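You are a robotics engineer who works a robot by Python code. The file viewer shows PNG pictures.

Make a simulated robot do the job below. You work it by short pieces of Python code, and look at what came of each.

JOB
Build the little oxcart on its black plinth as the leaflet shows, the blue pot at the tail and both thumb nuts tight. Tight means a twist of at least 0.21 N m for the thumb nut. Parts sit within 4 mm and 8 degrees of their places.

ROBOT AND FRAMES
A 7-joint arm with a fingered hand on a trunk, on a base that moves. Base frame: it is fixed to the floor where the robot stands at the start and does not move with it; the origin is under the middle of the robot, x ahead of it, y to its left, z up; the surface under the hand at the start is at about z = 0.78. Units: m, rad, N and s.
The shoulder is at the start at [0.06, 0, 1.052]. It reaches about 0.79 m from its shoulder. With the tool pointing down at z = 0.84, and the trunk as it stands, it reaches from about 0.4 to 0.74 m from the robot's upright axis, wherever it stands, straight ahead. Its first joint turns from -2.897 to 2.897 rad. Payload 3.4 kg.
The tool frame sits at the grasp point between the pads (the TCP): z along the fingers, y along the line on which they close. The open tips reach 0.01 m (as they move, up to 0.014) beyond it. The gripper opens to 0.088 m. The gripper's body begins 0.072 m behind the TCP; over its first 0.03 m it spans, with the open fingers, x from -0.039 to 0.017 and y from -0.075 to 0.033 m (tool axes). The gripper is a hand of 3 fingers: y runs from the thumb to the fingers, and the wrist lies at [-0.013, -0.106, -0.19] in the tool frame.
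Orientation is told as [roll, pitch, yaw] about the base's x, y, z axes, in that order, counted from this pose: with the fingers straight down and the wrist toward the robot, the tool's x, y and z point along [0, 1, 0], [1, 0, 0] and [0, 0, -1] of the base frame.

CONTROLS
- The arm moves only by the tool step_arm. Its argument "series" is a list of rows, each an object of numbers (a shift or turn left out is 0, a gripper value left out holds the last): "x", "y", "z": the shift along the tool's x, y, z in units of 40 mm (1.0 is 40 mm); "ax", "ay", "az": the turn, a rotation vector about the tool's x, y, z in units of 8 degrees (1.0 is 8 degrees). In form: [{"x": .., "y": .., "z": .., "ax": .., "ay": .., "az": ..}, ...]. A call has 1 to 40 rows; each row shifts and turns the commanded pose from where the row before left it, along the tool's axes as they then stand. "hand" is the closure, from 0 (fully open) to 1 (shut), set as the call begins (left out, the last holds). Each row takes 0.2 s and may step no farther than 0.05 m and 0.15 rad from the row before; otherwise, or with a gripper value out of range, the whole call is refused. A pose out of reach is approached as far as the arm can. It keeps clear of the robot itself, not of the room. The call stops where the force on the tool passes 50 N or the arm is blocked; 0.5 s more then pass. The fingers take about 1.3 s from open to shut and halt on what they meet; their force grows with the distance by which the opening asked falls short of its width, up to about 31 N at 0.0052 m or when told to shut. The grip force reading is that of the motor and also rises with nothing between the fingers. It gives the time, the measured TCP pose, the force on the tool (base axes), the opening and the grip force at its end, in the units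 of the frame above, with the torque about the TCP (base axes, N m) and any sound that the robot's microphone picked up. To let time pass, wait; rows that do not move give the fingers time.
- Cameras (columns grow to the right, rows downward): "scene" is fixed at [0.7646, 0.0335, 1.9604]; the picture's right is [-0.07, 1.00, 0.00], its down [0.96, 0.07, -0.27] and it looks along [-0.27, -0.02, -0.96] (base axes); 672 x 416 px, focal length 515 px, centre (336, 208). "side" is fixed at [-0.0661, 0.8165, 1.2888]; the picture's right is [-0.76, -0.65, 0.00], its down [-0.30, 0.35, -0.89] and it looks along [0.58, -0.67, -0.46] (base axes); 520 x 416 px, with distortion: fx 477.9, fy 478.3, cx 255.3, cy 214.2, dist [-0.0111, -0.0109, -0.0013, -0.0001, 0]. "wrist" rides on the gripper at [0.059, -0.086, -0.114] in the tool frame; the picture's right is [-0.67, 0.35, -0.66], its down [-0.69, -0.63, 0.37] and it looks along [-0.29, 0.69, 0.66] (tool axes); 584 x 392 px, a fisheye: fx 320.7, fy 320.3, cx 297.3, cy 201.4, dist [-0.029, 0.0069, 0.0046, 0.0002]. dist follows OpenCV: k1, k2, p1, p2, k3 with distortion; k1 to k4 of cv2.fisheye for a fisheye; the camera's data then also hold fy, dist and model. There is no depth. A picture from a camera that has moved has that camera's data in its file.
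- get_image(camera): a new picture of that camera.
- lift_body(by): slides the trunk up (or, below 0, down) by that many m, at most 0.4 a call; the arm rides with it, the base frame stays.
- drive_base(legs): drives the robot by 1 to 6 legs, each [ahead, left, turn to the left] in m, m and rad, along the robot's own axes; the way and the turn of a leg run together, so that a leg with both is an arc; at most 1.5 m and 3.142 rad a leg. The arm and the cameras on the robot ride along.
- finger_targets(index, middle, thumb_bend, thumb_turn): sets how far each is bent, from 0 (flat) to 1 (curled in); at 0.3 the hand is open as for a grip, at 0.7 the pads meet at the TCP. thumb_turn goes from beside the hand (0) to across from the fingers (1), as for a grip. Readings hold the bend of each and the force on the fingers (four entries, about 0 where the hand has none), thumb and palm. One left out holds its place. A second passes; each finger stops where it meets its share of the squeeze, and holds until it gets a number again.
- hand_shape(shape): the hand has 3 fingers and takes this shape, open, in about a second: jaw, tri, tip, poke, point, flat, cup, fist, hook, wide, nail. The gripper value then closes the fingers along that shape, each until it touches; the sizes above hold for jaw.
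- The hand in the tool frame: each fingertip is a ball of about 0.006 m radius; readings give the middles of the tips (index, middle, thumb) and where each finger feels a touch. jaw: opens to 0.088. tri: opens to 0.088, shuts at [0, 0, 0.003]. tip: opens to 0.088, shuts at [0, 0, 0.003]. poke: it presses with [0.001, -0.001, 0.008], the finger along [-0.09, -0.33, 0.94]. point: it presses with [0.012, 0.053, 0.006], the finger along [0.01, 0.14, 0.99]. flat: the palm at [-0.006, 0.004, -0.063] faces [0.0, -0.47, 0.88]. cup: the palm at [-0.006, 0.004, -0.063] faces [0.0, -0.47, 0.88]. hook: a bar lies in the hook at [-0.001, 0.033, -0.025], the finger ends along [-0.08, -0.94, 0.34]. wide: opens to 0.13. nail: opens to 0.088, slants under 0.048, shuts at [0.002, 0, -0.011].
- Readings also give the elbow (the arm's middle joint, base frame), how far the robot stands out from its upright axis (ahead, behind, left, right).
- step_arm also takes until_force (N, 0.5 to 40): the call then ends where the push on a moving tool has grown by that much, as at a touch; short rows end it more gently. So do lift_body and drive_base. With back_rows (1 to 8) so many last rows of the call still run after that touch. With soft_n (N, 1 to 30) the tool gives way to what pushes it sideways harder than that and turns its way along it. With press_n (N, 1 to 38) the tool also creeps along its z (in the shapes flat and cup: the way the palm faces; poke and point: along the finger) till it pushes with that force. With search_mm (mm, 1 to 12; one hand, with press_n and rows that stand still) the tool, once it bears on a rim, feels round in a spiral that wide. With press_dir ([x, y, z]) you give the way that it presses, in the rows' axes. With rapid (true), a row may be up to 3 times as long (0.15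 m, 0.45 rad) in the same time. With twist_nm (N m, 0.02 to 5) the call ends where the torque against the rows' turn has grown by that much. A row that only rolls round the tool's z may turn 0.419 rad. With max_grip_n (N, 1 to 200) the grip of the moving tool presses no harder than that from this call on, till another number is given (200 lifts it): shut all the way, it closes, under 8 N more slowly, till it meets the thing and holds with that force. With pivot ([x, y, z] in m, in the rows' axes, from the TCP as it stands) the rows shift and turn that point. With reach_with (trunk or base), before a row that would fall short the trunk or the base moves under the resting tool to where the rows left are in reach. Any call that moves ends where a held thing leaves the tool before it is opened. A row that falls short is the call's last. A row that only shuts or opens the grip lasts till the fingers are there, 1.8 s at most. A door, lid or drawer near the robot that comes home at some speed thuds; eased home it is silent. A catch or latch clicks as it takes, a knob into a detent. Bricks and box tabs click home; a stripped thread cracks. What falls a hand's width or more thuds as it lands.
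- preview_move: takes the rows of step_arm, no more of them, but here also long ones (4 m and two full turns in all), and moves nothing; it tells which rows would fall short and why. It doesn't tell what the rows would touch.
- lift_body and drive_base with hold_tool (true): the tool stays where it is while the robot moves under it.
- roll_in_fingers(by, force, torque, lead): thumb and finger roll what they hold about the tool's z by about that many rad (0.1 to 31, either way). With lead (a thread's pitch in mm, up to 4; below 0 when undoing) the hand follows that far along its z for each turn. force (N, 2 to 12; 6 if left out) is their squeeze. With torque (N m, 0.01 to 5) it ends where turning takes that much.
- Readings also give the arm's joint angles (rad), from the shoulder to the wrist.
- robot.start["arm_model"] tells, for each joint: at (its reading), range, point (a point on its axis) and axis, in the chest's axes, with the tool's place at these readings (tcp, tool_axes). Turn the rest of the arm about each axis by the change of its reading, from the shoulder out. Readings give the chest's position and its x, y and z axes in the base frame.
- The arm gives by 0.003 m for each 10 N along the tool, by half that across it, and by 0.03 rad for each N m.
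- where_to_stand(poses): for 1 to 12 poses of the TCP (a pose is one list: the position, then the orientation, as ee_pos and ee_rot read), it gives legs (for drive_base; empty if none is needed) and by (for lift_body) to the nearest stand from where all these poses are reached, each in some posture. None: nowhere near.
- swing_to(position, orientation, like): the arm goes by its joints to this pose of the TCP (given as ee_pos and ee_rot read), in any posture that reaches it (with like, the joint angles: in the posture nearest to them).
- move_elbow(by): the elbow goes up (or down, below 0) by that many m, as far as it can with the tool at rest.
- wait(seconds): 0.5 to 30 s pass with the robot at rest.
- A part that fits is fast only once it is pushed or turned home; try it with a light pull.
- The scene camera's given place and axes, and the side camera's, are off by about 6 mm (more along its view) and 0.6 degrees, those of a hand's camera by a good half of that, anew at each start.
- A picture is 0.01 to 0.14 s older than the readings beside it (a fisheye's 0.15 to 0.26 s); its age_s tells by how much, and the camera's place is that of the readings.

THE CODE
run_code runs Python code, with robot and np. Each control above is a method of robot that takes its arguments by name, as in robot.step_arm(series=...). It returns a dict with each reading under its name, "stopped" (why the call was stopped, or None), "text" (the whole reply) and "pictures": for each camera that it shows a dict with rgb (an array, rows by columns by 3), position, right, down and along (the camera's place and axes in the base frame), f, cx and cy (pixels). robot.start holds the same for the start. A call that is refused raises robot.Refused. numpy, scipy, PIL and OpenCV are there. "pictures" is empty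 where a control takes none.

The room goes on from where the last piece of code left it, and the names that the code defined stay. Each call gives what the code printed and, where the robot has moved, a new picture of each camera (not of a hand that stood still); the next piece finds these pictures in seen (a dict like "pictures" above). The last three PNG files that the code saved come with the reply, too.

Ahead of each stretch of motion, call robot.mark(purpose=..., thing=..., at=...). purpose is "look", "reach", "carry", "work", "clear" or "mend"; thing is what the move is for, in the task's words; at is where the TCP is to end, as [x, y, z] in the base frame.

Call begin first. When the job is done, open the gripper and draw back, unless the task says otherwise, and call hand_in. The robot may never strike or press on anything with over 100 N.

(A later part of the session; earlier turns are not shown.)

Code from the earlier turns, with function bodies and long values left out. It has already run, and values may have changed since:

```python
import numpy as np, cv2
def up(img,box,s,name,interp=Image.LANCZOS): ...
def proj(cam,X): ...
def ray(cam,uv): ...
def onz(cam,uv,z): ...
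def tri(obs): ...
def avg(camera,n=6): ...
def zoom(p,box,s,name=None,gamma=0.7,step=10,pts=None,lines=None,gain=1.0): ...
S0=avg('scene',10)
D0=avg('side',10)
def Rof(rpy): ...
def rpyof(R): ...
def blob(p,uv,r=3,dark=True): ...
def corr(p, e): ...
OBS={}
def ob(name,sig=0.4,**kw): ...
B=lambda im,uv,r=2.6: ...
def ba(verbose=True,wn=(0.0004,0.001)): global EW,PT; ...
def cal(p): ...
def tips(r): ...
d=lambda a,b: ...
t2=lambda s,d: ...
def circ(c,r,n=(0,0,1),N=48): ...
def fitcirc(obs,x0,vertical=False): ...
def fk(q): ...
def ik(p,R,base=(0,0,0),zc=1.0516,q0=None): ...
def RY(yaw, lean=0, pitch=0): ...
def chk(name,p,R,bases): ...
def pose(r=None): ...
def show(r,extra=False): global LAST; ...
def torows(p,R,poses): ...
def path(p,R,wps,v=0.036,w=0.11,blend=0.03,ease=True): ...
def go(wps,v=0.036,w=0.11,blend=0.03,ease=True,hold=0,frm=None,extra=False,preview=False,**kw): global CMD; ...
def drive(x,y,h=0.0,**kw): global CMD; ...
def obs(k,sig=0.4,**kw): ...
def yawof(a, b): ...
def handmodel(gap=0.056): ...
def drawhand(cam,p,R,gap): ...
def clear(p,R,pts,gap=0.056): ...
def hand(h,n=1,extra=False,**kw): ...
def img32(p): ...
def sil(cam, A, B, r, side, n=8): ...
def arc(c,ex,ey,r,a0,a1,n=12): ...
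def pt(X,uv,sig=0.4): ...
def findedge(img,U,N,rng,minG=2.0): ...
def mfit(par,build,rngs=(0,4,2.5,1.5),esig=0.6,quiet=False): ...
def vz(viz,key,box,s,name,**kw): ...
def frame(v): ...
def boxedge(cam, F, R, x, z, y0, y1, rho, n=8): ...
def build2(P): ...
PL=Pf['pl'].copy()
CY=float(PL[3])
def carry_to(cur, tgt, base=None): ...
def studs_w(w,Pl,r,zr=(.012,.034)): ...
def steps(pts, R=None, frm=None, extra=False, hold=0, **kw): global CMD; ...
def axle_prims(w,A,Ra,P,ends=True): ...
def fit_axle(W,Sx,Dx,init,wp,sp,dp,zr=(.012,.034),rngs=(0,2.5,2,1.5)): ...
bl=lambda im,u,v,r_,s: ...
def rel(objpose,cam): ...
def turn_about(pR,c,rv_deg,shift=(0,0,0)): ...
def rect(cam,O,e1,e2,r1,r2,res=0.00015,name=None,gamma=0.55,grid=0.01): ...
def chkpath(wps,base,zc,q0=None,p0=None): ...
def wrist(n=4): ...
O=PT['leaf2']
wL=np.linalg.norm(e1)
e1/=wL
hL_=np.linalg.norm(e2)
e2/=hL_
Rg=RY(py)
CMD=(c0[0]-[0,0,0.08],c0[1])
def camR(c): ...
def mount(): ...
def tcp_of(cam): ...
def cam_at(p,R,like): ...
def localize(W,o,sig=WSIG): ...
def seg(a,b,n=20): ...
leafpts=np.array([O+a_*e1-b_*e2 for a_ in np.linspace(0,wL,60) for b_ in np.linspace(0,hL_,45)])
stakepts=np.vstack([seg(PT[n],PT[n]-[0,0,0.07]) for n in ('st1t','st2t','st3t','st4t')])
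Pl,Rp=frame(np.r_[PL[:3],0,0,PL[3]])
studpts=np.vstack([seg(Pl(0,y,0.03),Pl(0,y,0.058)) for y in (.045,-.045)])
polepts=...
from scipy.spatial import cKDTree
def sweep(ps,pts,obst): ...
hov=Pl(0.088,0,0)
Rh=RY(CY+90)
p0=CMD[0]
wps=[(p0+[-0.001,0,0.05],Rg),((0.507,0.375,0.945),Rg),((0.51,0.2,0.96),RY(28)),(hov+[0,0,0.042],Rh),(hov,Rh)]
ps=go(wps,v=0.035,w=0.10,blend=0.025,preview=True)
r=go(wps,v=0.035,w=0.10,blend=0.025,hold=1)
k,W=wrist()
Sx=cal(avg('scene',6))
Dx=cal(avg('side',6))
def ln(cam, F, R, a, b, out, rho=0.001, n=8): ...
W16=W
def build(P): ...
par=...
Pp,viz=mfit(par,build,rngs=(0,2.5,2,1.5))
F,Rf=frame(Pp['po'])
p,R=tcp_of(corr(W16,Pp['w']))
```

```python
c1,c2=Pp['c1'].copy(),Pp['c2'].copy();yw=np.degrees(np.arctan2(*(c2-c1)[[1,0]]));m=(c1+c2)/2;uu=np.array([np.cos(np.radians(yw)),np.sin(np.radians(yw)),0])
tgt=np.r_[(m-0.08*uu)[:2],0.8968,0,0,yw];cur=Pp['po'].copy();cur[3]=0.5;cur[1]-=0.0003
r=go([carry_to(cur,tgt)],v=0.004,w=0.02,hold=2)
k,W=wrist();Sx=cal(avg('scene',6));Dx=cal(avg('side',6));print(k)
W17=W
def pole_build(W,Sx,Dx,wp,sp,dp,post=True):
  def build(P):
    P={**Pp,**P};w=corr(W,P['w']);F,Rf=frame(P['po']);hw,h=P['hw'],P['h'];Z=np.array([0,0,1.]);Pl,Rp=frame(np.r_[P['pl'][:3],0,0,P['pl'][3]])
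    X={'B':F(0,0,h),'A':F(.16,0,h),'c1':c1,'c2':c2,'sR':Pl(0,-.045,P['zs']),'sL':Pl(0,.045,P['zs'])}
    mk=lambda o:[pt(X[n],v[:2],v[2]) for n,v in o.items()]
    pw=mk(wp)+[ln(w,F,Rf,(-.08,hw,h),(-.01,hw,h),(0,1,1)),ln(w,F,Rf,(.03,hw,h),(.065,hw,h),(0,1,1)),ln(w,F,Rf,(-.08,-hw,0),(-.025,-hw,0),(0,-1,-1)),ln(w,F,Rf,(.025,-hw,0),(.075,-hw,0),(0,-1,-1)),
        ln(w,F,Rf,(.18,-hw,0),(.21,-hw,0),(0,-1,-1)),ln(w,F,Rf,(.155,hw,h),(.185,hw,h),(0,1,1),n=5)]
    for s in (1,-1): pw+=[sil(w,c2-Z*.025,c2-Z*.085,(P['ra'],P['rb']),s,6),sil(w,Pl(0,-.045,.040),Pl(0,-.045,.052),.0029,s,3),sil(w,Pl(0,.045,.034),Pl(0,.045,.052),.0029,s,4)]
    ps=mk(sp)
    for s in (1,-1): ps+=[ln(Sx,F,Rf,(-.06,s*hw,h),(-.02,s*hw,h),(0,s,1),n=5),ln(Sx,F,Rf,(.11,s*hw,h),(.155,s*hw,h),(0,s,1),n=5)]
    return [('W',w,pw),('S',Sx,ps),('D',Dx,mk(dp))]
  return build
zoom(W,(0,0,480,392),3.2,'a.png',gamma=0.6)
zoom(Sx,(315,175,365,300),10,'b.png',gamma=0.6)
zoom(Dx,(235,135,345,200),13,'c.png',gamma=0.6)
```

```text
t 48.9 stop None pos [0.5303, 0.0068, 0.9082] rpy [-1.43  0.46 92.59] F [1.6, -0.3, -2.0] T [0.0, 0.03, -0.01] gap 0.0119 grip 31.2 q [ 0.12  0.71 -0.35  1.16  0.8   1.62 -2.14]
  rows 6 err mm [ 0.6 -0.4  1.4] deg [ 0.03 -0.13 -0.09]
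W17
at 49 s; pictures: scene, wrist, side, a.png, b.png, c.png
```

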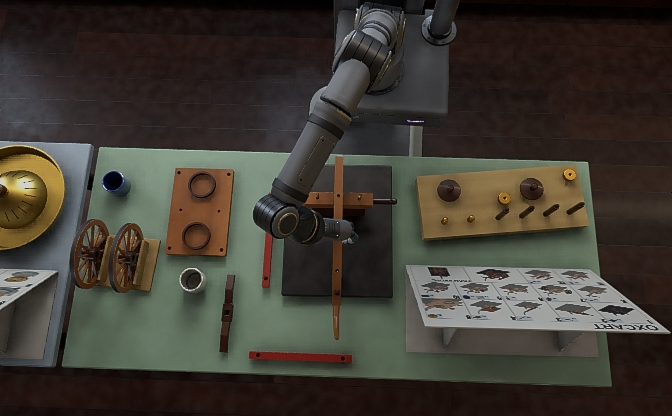

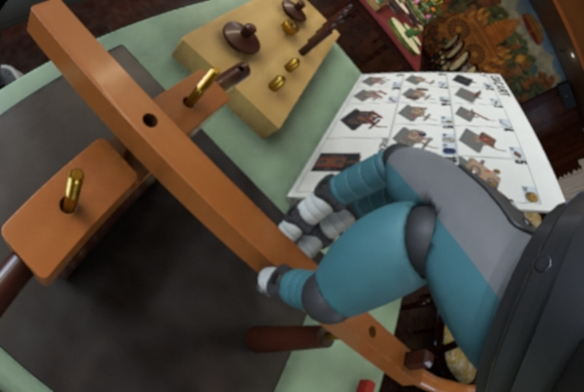

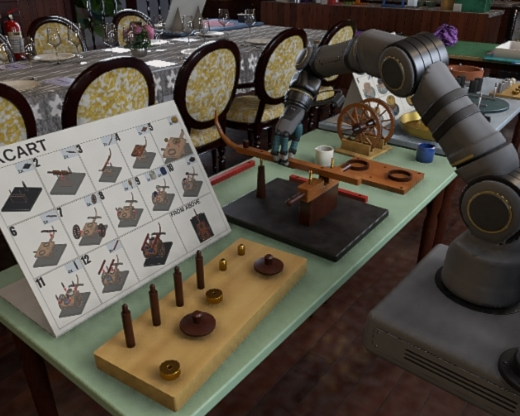

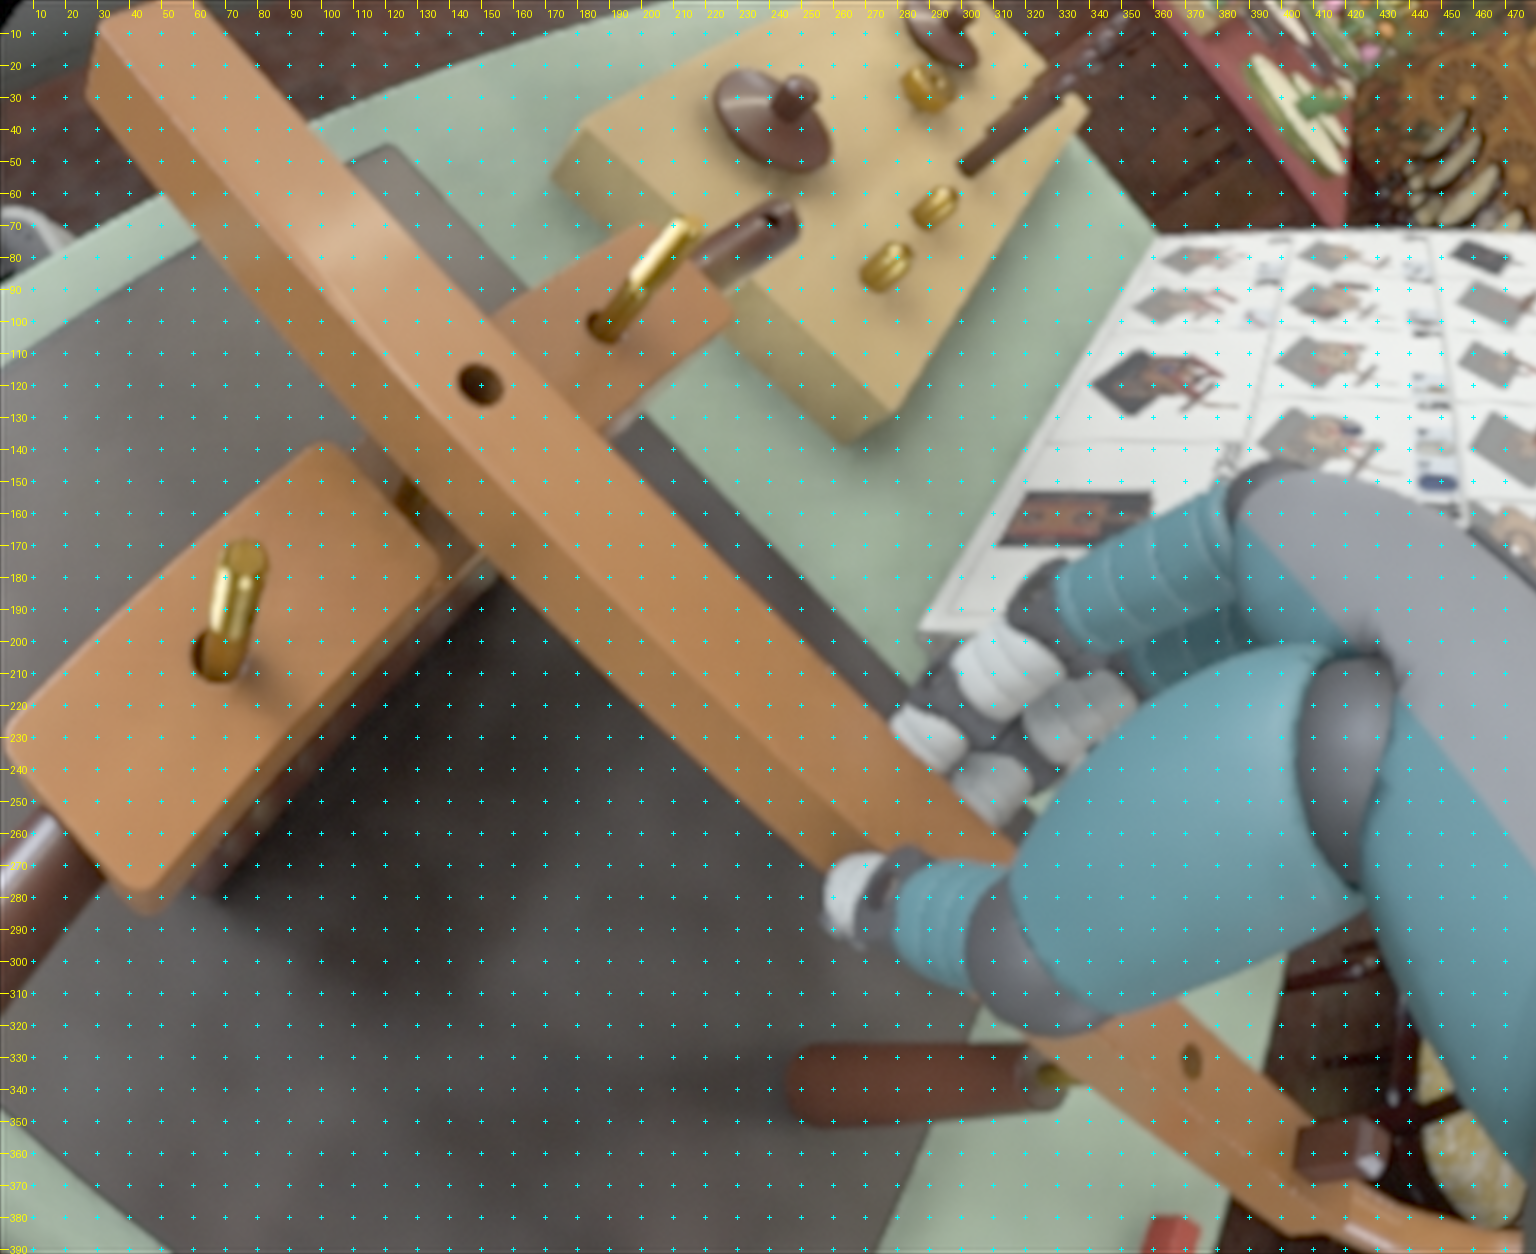

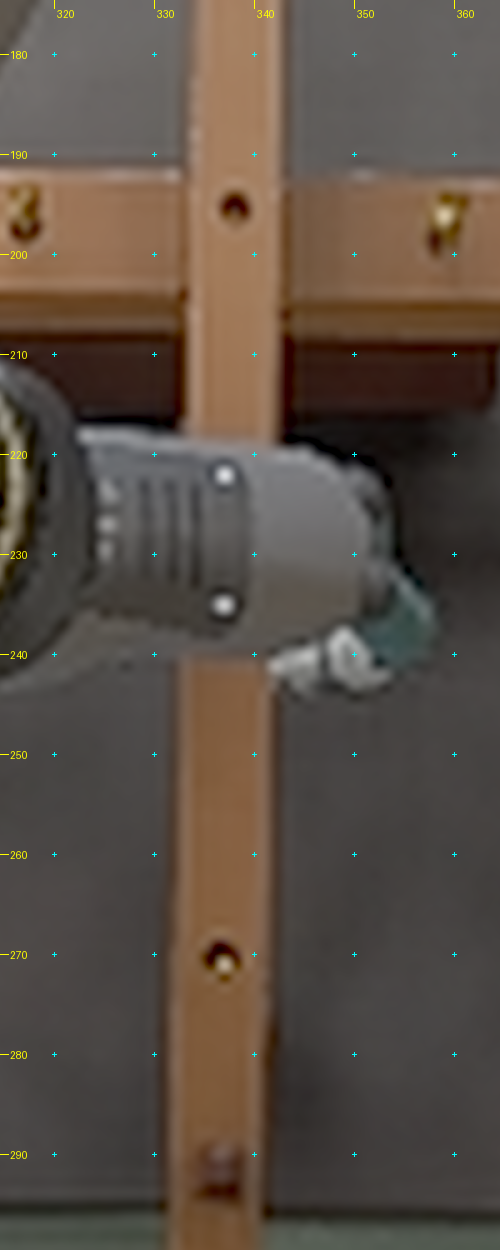

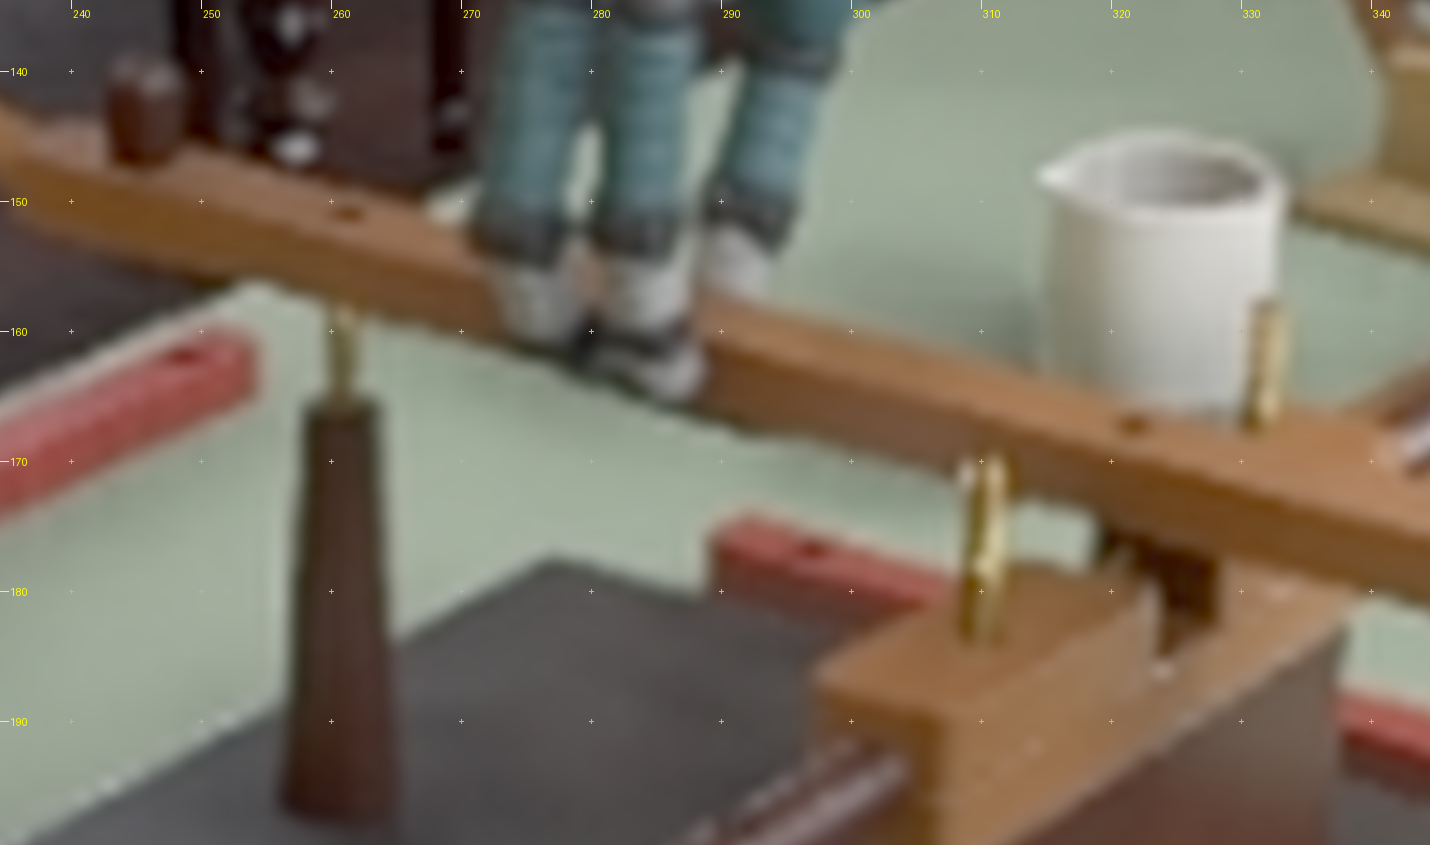

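```python
b=pole_build(W,Sx,Dx,dict(B=bl(W,149.7,119.3,9,.5),A=bl(W,371.7,331,7,.6),sR=(76.7,173.7,.7),sL=(215.3,70,.9)),dict(B=bl(Sx,338.1,195.3,2.5,.25),A=(336.7,270.4,.4)),dict(B=(321.7,167.2,.4),A=(261.3,151,.4)))
P6,viz=mfit(dict(w=(np.zeros(6),[.002]*3+[.003]*3),po=(tgt,[.003,.003,.003,1,2,2])),b,rngs=(0,2.5,2,1.5))
F,Rf=frame(P6['po']);eB=F(0,0,0)-c1;eA=F(.16,0,0)-c2;print('B',eB*1000,'A',eA*1000)
e=(eA+eB)/2;e[2]=0
if np.linalg.norm(e)<0.0015 and abs(eA[1]-eB[1])<0.001:
    p0=CMD[0]-e
    r=steps([p0-[0,0,z] for z in (0.001,0.002,0.0035,0.005,0.0065,0.008,0.0095,0.011)],until_force=3,hold=2)
    k,W=wrist();Sx=cal(avg('scene',4));Dx=cal(avg('side',4))
    zoom(W,(0,0,480,392),3.2,'a.png',gamma=0.6)
    zoom(Dx,(235,135,345,200),13,'c.png',gamma=0.6)
```

```text
W [[0.3, -0.1], [-0.3, -0.3], [-0.4, 0.4], [0.4, 0.1], 0.04, -0.13, 0.0, 0.13, -0.27, 0.33, 0.08, -0.18, -0.18, -0.06, 0.25, 0.12]
S [[-0.2, 0.1], [-0.2, -0.3], 0.03, -0.17, -0.28, -0.14]
D [[-0.1, 0.1], [0.0, 0.1]]
  w [-0.0011 -0.0009 -0.0001  0.0012 -0.0006 -0.001 ] +- [0.0005 0.0004 0.0004 0.0017 0.0026 0.0021]
  po [ 0.4405  0.0037  0.896  -0.1366 -0.3869  3.3152] +- [0.0002 0.0003 0.0004 0.8117 0.2045 0.1148]
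B [ 0.8635 -0.0601  8.9522] A [0.0505 0.0057 3.2709]
t 51.1 stop None pos [0.5289, 0.0078, 0.8969] rpy [-1.43  0.46 92.59] F [1.1, 1.6, -0.9] T [0.01, 0.02, -0.02] gap 0.0119 grip 31.2 q [ 0.12  0.72 -0.35  1.19  0.8   1.6  -2.16]
  err mm [-0.3  0.5  1.1] ff [19.0, 10.5, 0.1, 0.0, 28.5, 0.0] meanF [-0.44, 0.81, -0.77]
at 51 s; pictures: scene, wrist, side, a.png, c.png
```

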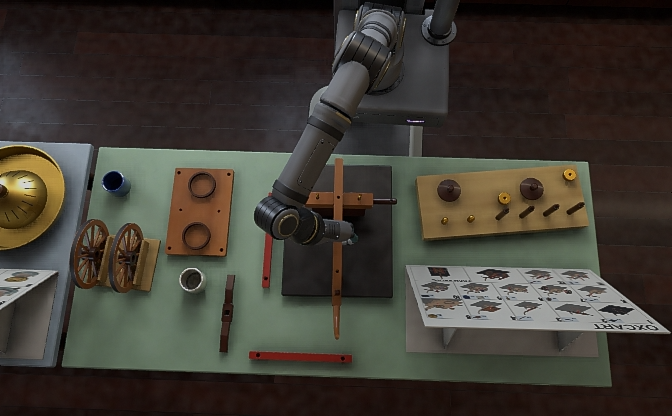

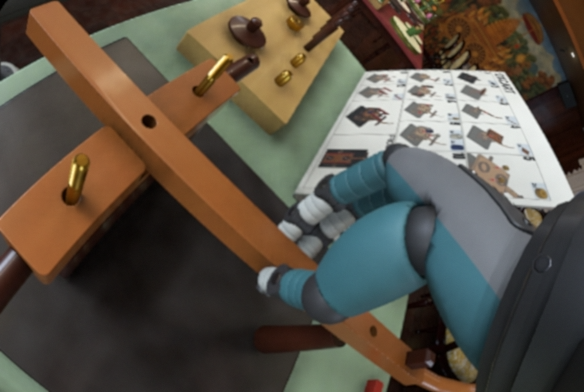

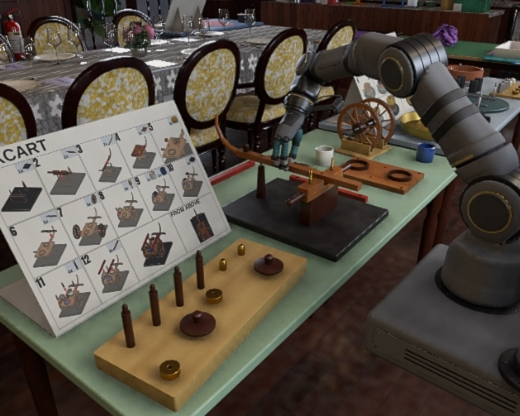

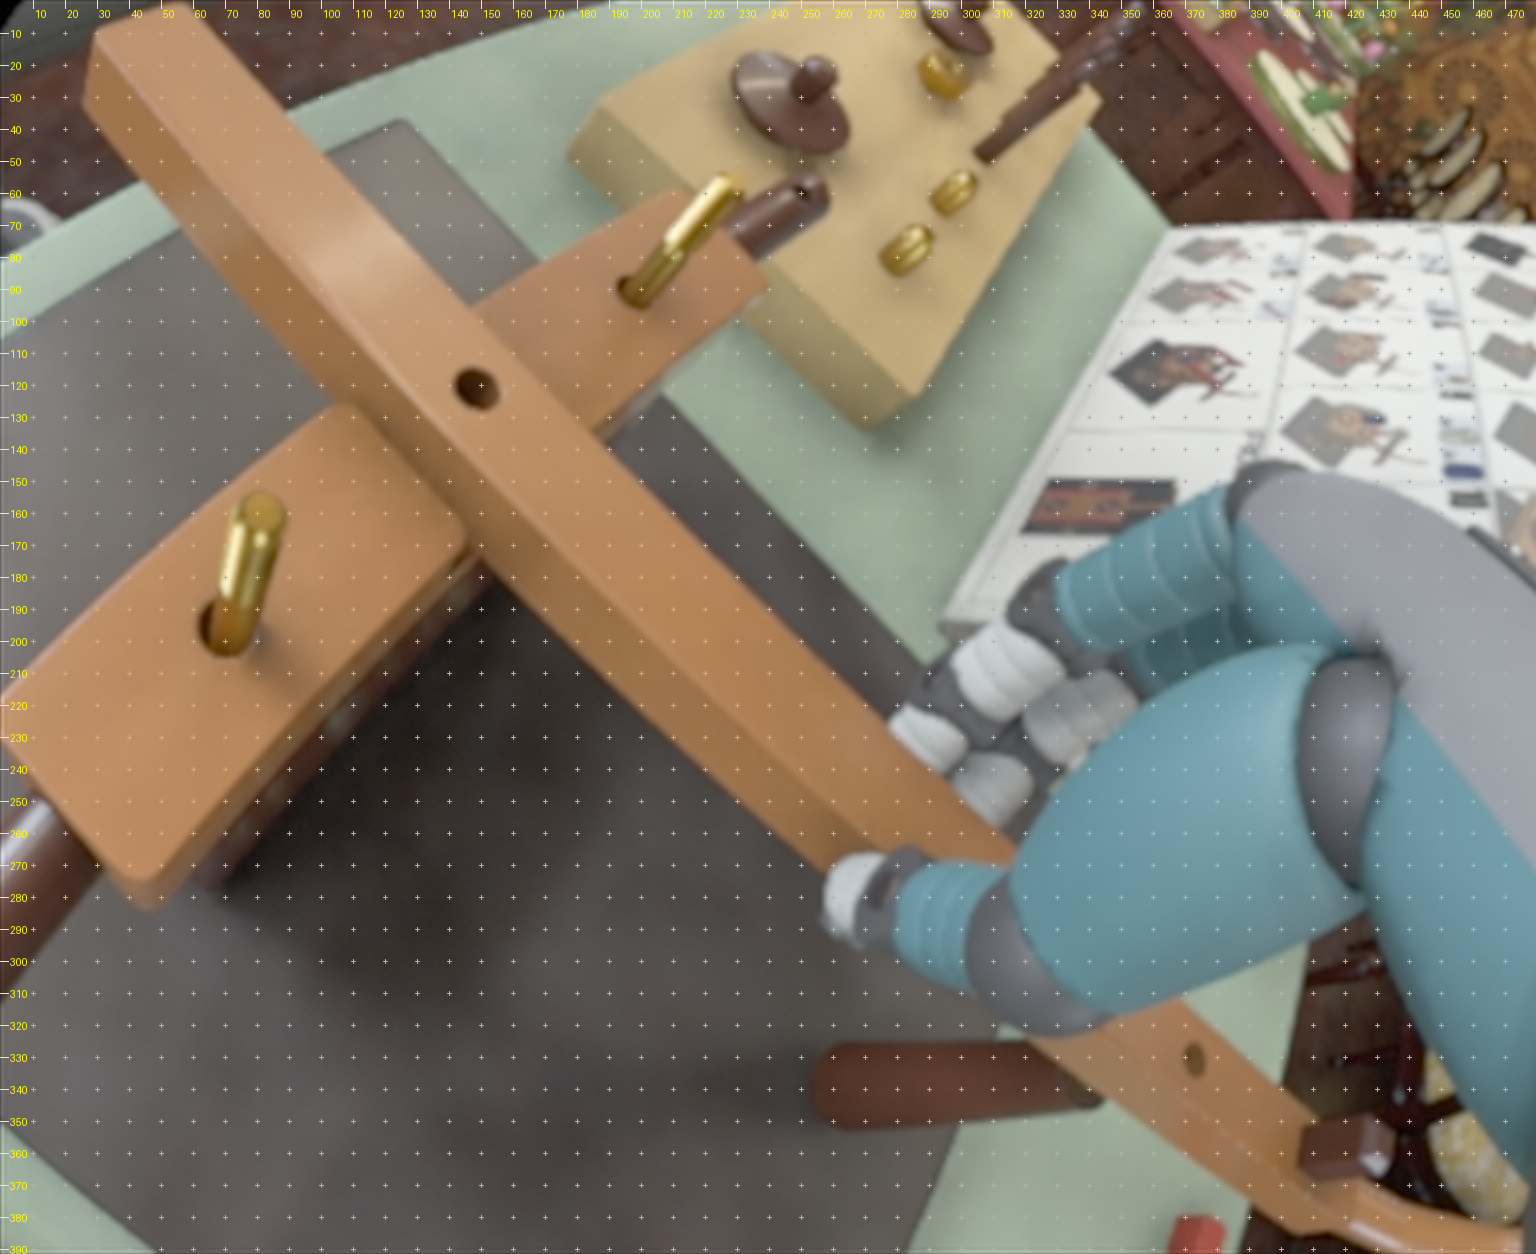

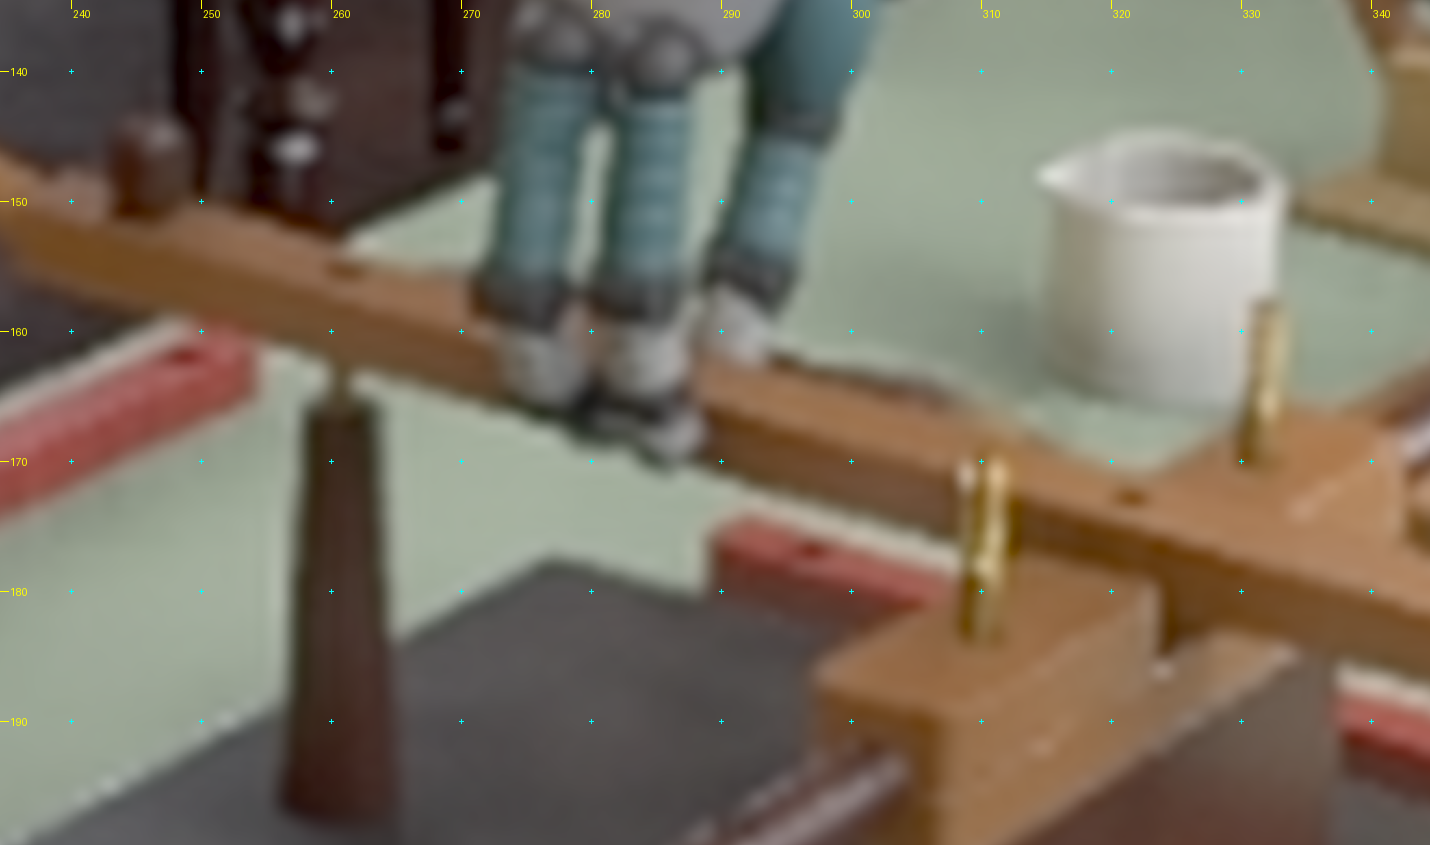

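```python
p0=CMD[0]+[0,0.0003,0]
r=steps([p0-[0,0,z] for z in (0.0015,0.003,0.0045,0.006,0.0075,0.009,0.0105,0.012,0.0135)],until_force=5,hold=2)
k,W=wrist();Sx=cal(avg('scene',4));Dx=cal(avg('side',4))
zoom(W,(0,0,480,392),3.2,'a.png',gamma=0.6)
zoom(Dx,(235,135,345,200),13,'c.png',gamma=0.6)
```

```text
t 53.9 stop stopped in row 11: the force on the tool changed by as much as was asked; the commanded pose now lies on the row's line, as far along as the tool got pos [0.5293, 0.0069, 0.8859] rpy [-1.43  0.46 92.7 ] F [0.1, -0.5, 2.3] T [0.02, 0.0, 0.07] gap 0.0118 grip 31.5 q [ 0.12  0.73 -0.34  1.21  0.8   1.57 -2.18]
  err mm [ 0.1 -0.7  3.6] ff [18.8, 11.7, 0.0, 0.0, 30.6, 0.0] meanF [0.4, -0.02, 4.65]
at 54 s; pictures: scene, wrist, side, a.png, c.png
```

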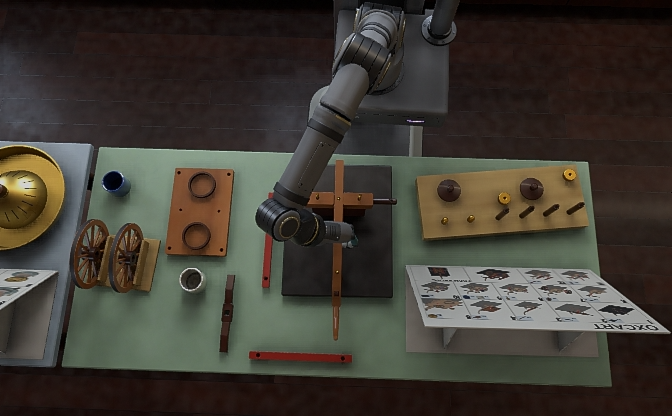

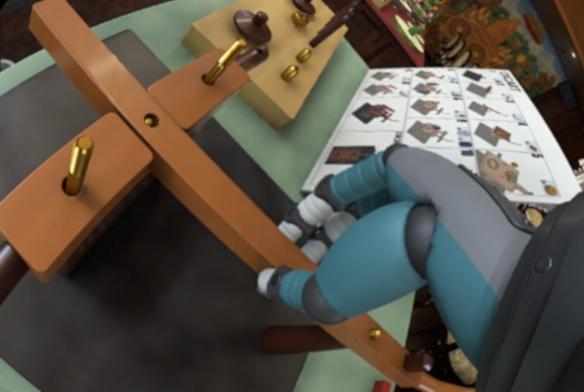

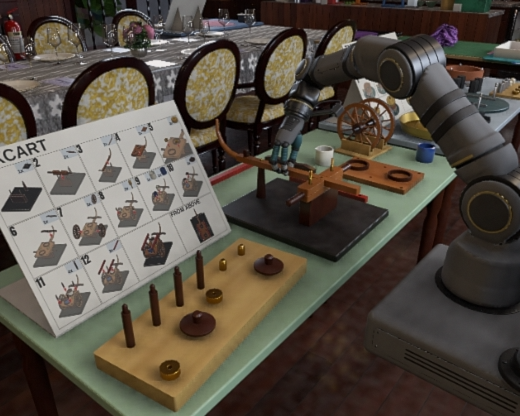

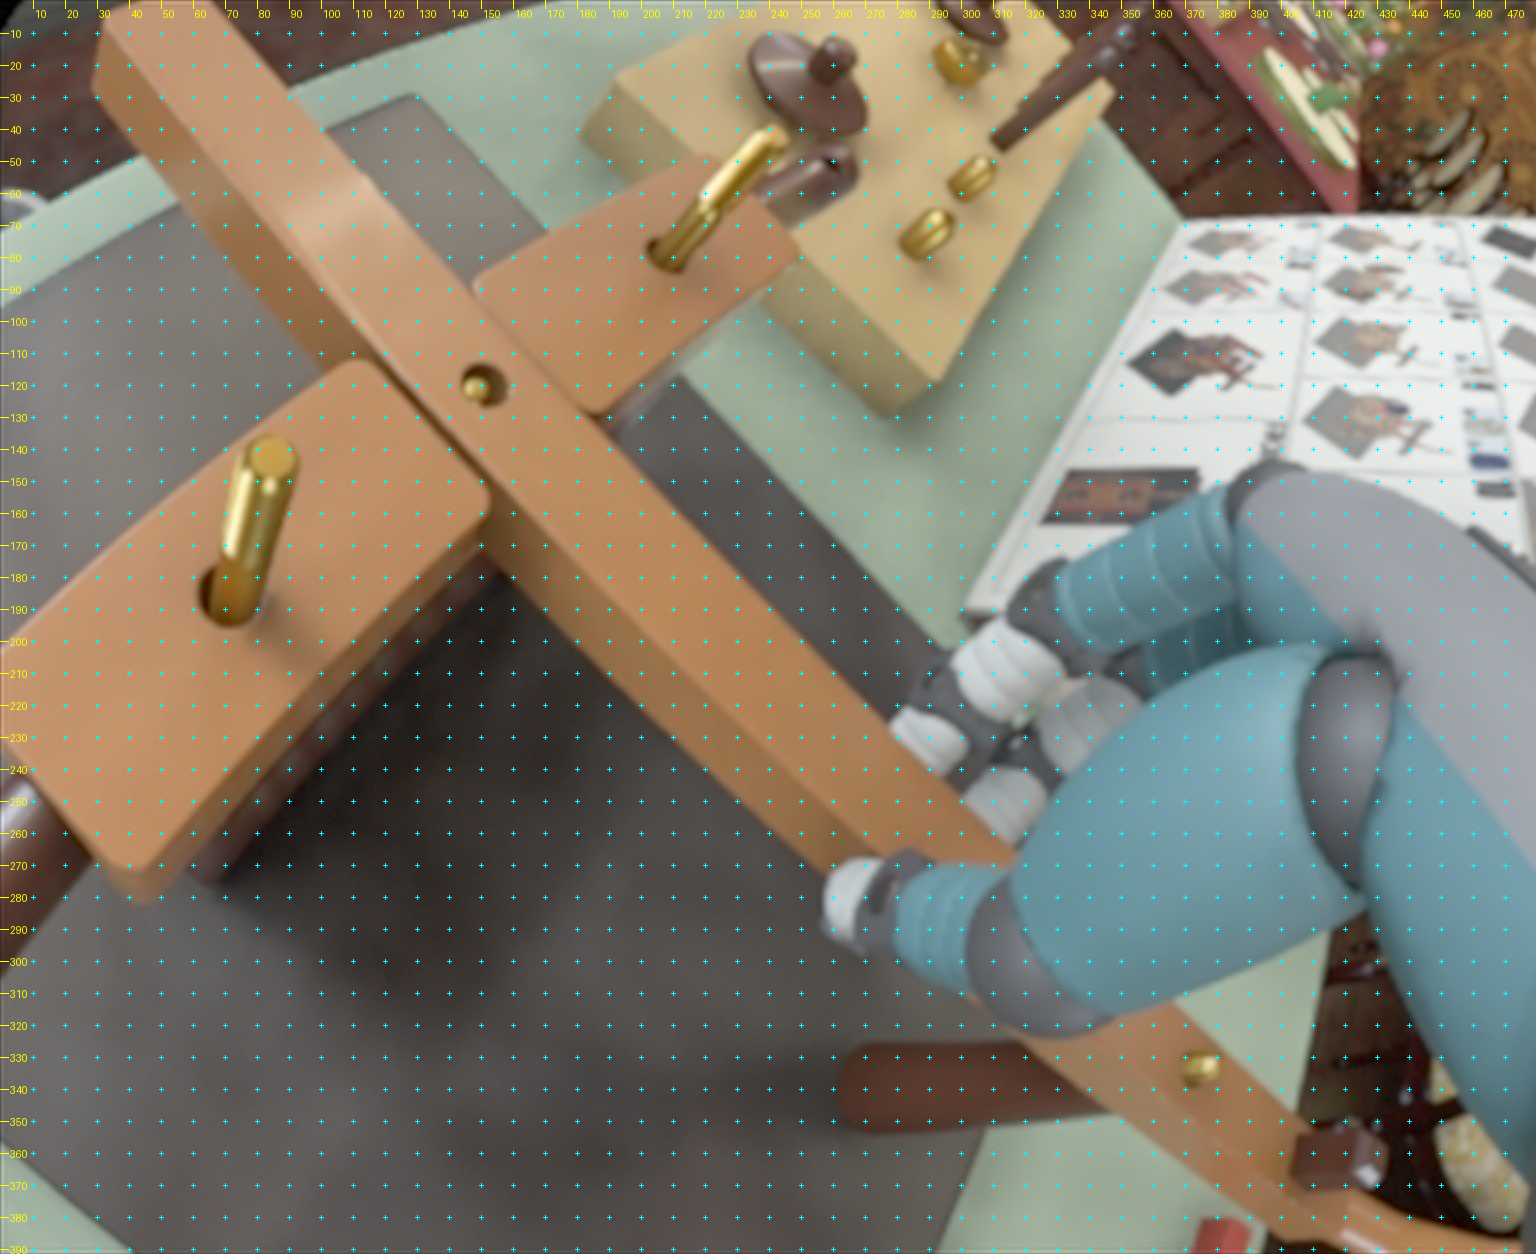

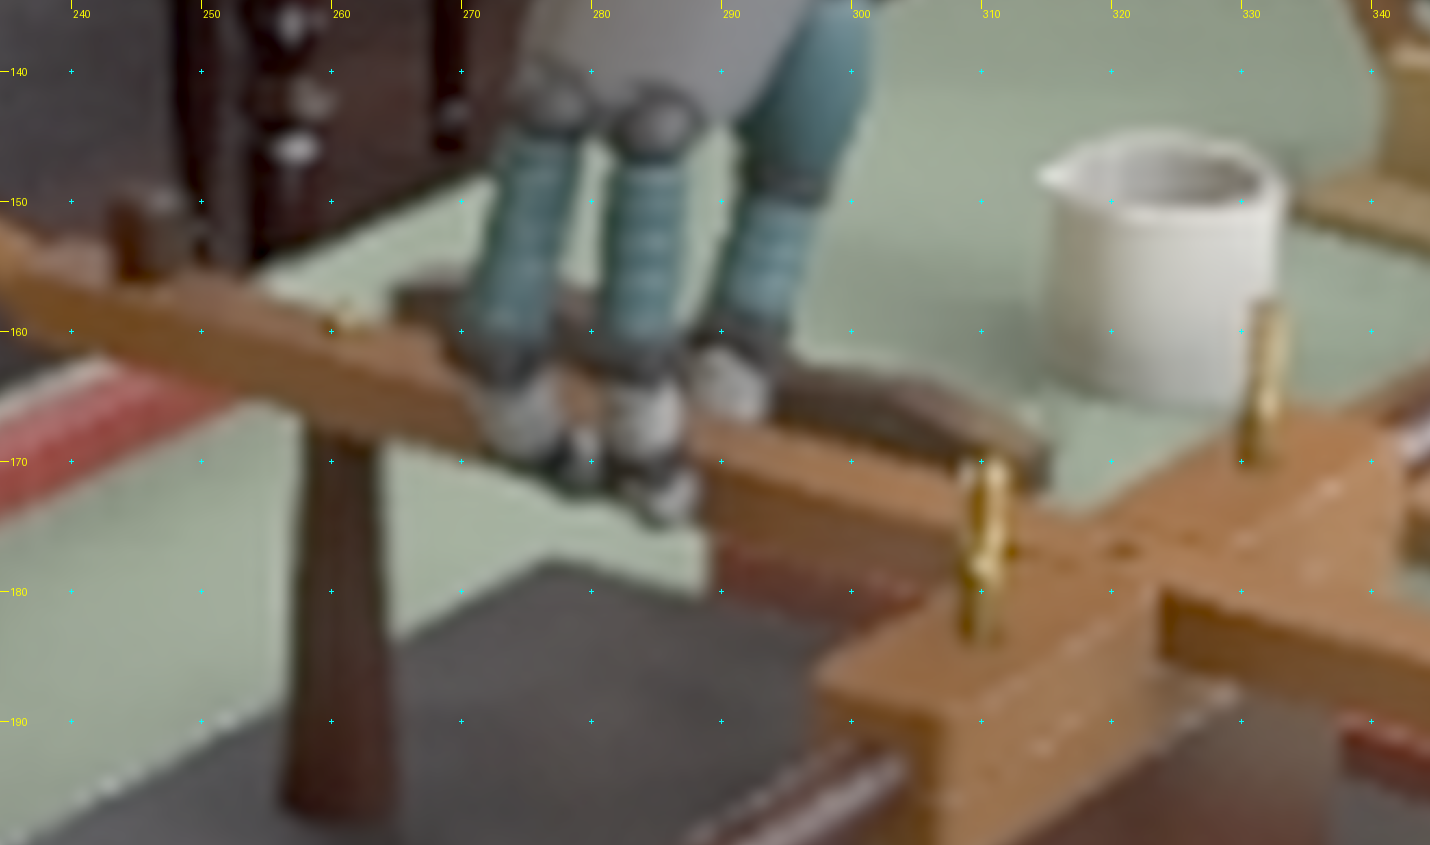

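```python
dc=np.mean([PT[n] for n in ('dk1','dk2','dk3','dk4')],0);dy=np.mean([yawof(PT['dk1'],PT['dk2']),yawof(PT['dk3'],PT['dk4']),np.degrees(np.arctan2(*(PT['dk3']-PT['dk1'])[[1,0]])),np.degrees(np.arctan2(*(PT['dk4']-PT['dk2'])[[1,0]]))]);print(dc,dy,(PT['dkL']+PT['dkR'])/2)
CMD=None;p,R=pose()
robot.mark(purpose='clear',thing='pole',at=[0.529,0.0,0.95])
r=hand(0.6)
robot.mark(purpose='reach',thing='deck',at=[float(dc[0]),float(dc[1]),0.802])
Rg=RY(dy)
r=go([(p+[0,0,0.06],R),((0.50,-0.16,0.95),RY(45)),((dc[0],dc[1],0.88),Rg),((dc[0],dc[1],0.835),Rg)],hand=0.03,v=0.035,w=0.11,blend=0.025,hold=1)
k,W=wrist();Sx=cal(avg('scene',4));print(k)
zoom(W,(0,0,480,392),3.2,'a.png',gamma=0.6,pts=proj(W,[PT[n] for n in ('dk1','dk2','dk3','dk4','dkL','dkR','r1a','r1b','r2a')]))
```

```text
[ 0.4644 -0.3213  0.7925] 2.330060412486915 [ 0.4643 -0.3213  0.7925]
t 55.6 stop None pos [0.5293, 0.007, 0.8854] rpy [-1.43  0.46 92.59] F [-0.4, 0.3, -0.4] T [0.01, -0.01, 0.0] gap 0.0355 grip 0.0 q [ 0.12  0.73 -0.34  1.21  0.8   1.57 -2.18]
t 60.1 stop None pos [0.4657, -0.3218, 0.8339] rpy [0.29 0.11 2.41] F [0.2, -0.3, 0.8] T [-0.01, 0.01, -0.05] gap 0.081 grip 0.0 q [ 0.57  0.85 -0.6   1.28  1.2   1.06 -1.58]
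  rows 20 err mm [ 1.3 -0.5 -1.1] deg [0.28 0.13 0.08]
W20
at 60 s; pictures: scene, wrist, side, a.png
```

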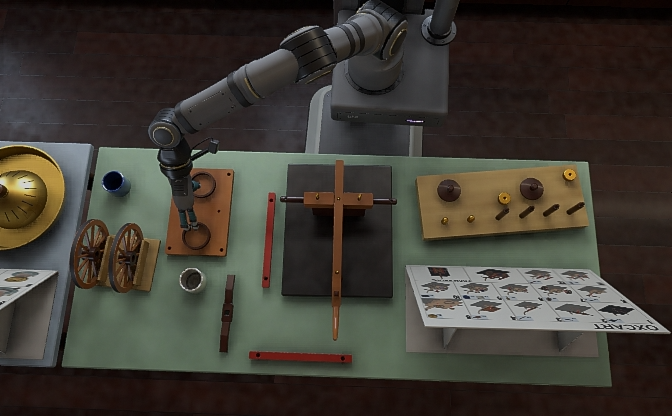

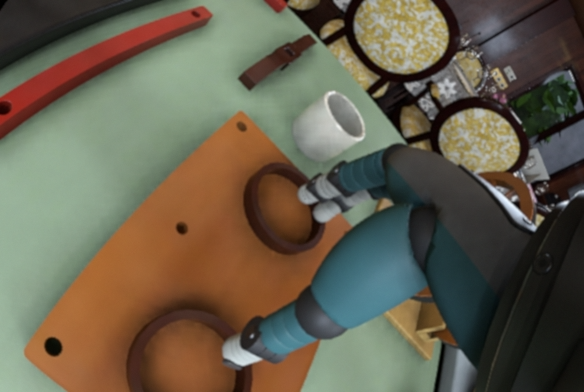

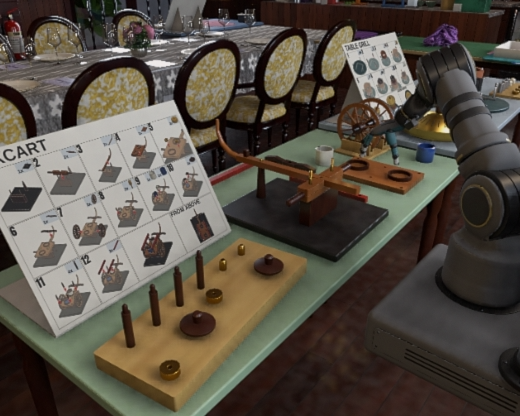

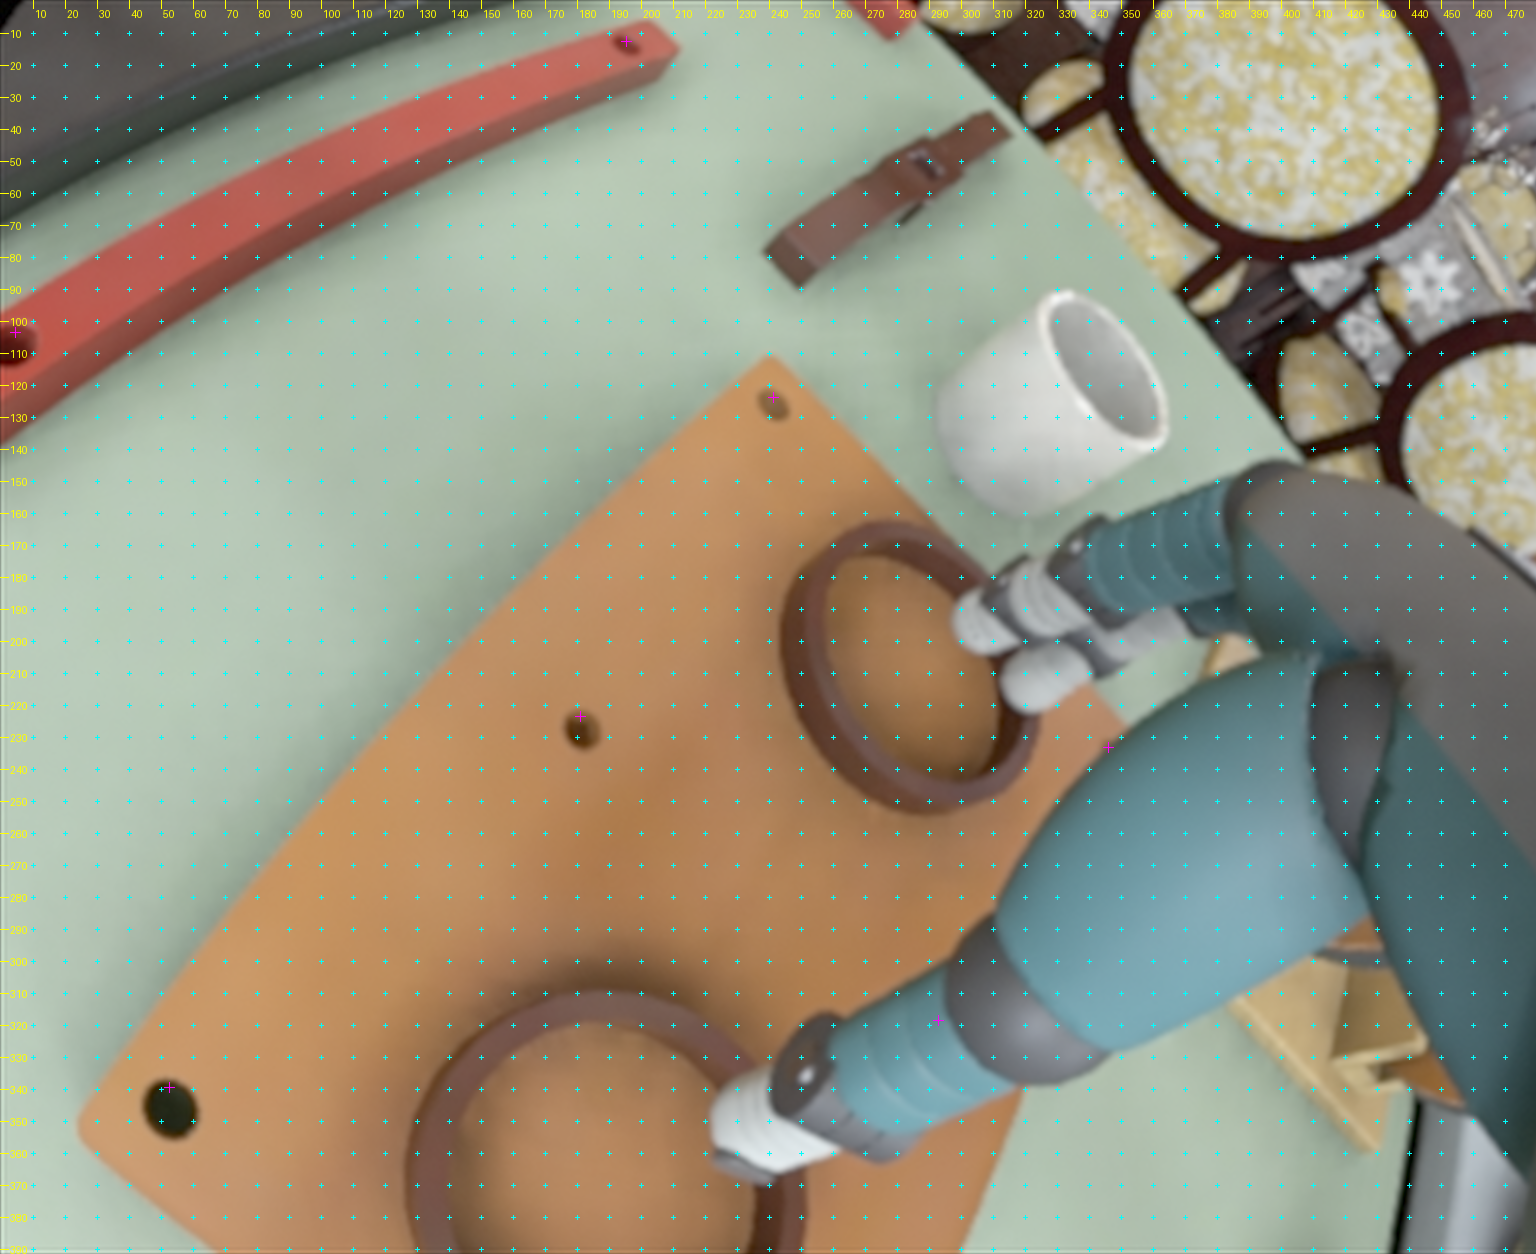

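```python
W20=W;SS=cal(S0);DD=cal(D0)
def build(P):
    w=corr(W20,P['w']);F,Rf=frame([dc[0],dc[1],0.7925,0,0,dy]);ex,ey=Rf[:,0],Rf[:,1];rx,ri,ro,rh=P['rx'],P['ri'],P['ro'],P['rh']
    pw=[pt(F(-P['cx'],P['cy'],0),blob(W20,(53,346),12),.5),pt(F(0,.045,0),blob(W20,(181.7,227.5),9),.5),pt(F(P['cx'],P['cy'],0),blob(W20,(241.3,126),7.5),.6),pt(PT['r1b'],(195,13.3),.8),pt(PT['r1a'],(3,106.5),1.5),
        arc(F(rx,0,0),ex,ey,ro,120,240),arc(F(rx,0,rh),ex,ey,ri,110,250),arc(F(rx,0,rh),ex,ey,ro,20,70,6),arc(F(rx,0,0),ex,ey,ri,15,55,5),
        arc(F(-rx,0,rh),ex,ey,ro,-15,50,8),arc(F(-rx,0,rh),ex,ey,ri,80,150,8),arc(F(-rx,0,0),ex,ey,ri,-15,30,5),
        ln(w,F,Rf,(-.095,P['hy'],0),(.095,P['hy'],0),(0,1,1)),ln(w,F,Rf,(P['hx'],.06,0),(P['hx'],.025,0),(1,0,1),n=5),ln(w,F,Rf,(-P['hx'],.063,0),(-P['hx'],.045,0),(-1,0,1),n=4)]
    ps=[pt(F(sx*P['cx'],sy*P['cy'],0),OBS[n]['S'][0],.3) for n,sx,sy in (('dk1',-1,-1),('dk2',-1,1),('dk3',1,-1),('dk4',1,1))]
    return [('W',w,pw),('S',SS,ps)]
Pd,viz=mfit(dict(w=([-.001,-.002,0,0,0,0],[.002]*3+[.003]*3),rx=(.062,.002),ri=(.027,.002),ro=(.0325,.002),rh=(.008,.002),cx=(.092,.0005),cy=(.06,.0005),hx=(.105,.002),hy=(.07,.002)),build,rngs=(0,4,2.5,1.5))
vz(viz,'W',(0,80,380,392),4,'a.png')
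p,R=tcp_of(corr(W20,Pd['w']));print('tcp',p,np.degrees(rpyof(R)),'vs cmd',(p-CMD[0])*1000,r['fingertips'])
```

```text
W [[0.1, -0.2], [0.5, -0.6], [0.2, -0.3], [-0.1, 0.2], [-0.8, 0.8], -0.04, -0.02, -0.26, 0.04, 0.1, -0.08, 0.06, 0.01, -0.11, -0.03]
S [[0.0, 0.0], [-0.0, -0.1], [0.0, -0.1], [-0.1, 0.0]]
  w [-0.0007 -0.0025  0.0014 -0.0021  0.001   0.002 ] +- [0.0005 0.0004 0.0005 0.0017 0.0023 0.0018]
  rx 0.0621 +- 0.0002
  ri 0.0273 +- 0.0001
  ro 0.0319 +- 0.0002
  rh 0.0098 +- 0.0004
  cx 0.0921 +- 0.0002
  cy 0.06 +- 0.0002
  hx 0.1054 +- 0.0003
  hy 0.0701 +- 0.0002
tcp [ 0.4658 -0.3196  0.8331] [0.2133 0.107  2.2476] vs cmd [ 1.3721  1.741  -1.8804] [[0.0058, 0.0488, 0.0029], [-0.0099, 0.0488, 0.0039], [0.0003, -0.049, 0.003]]
at 60 s; pictures: a.png
```

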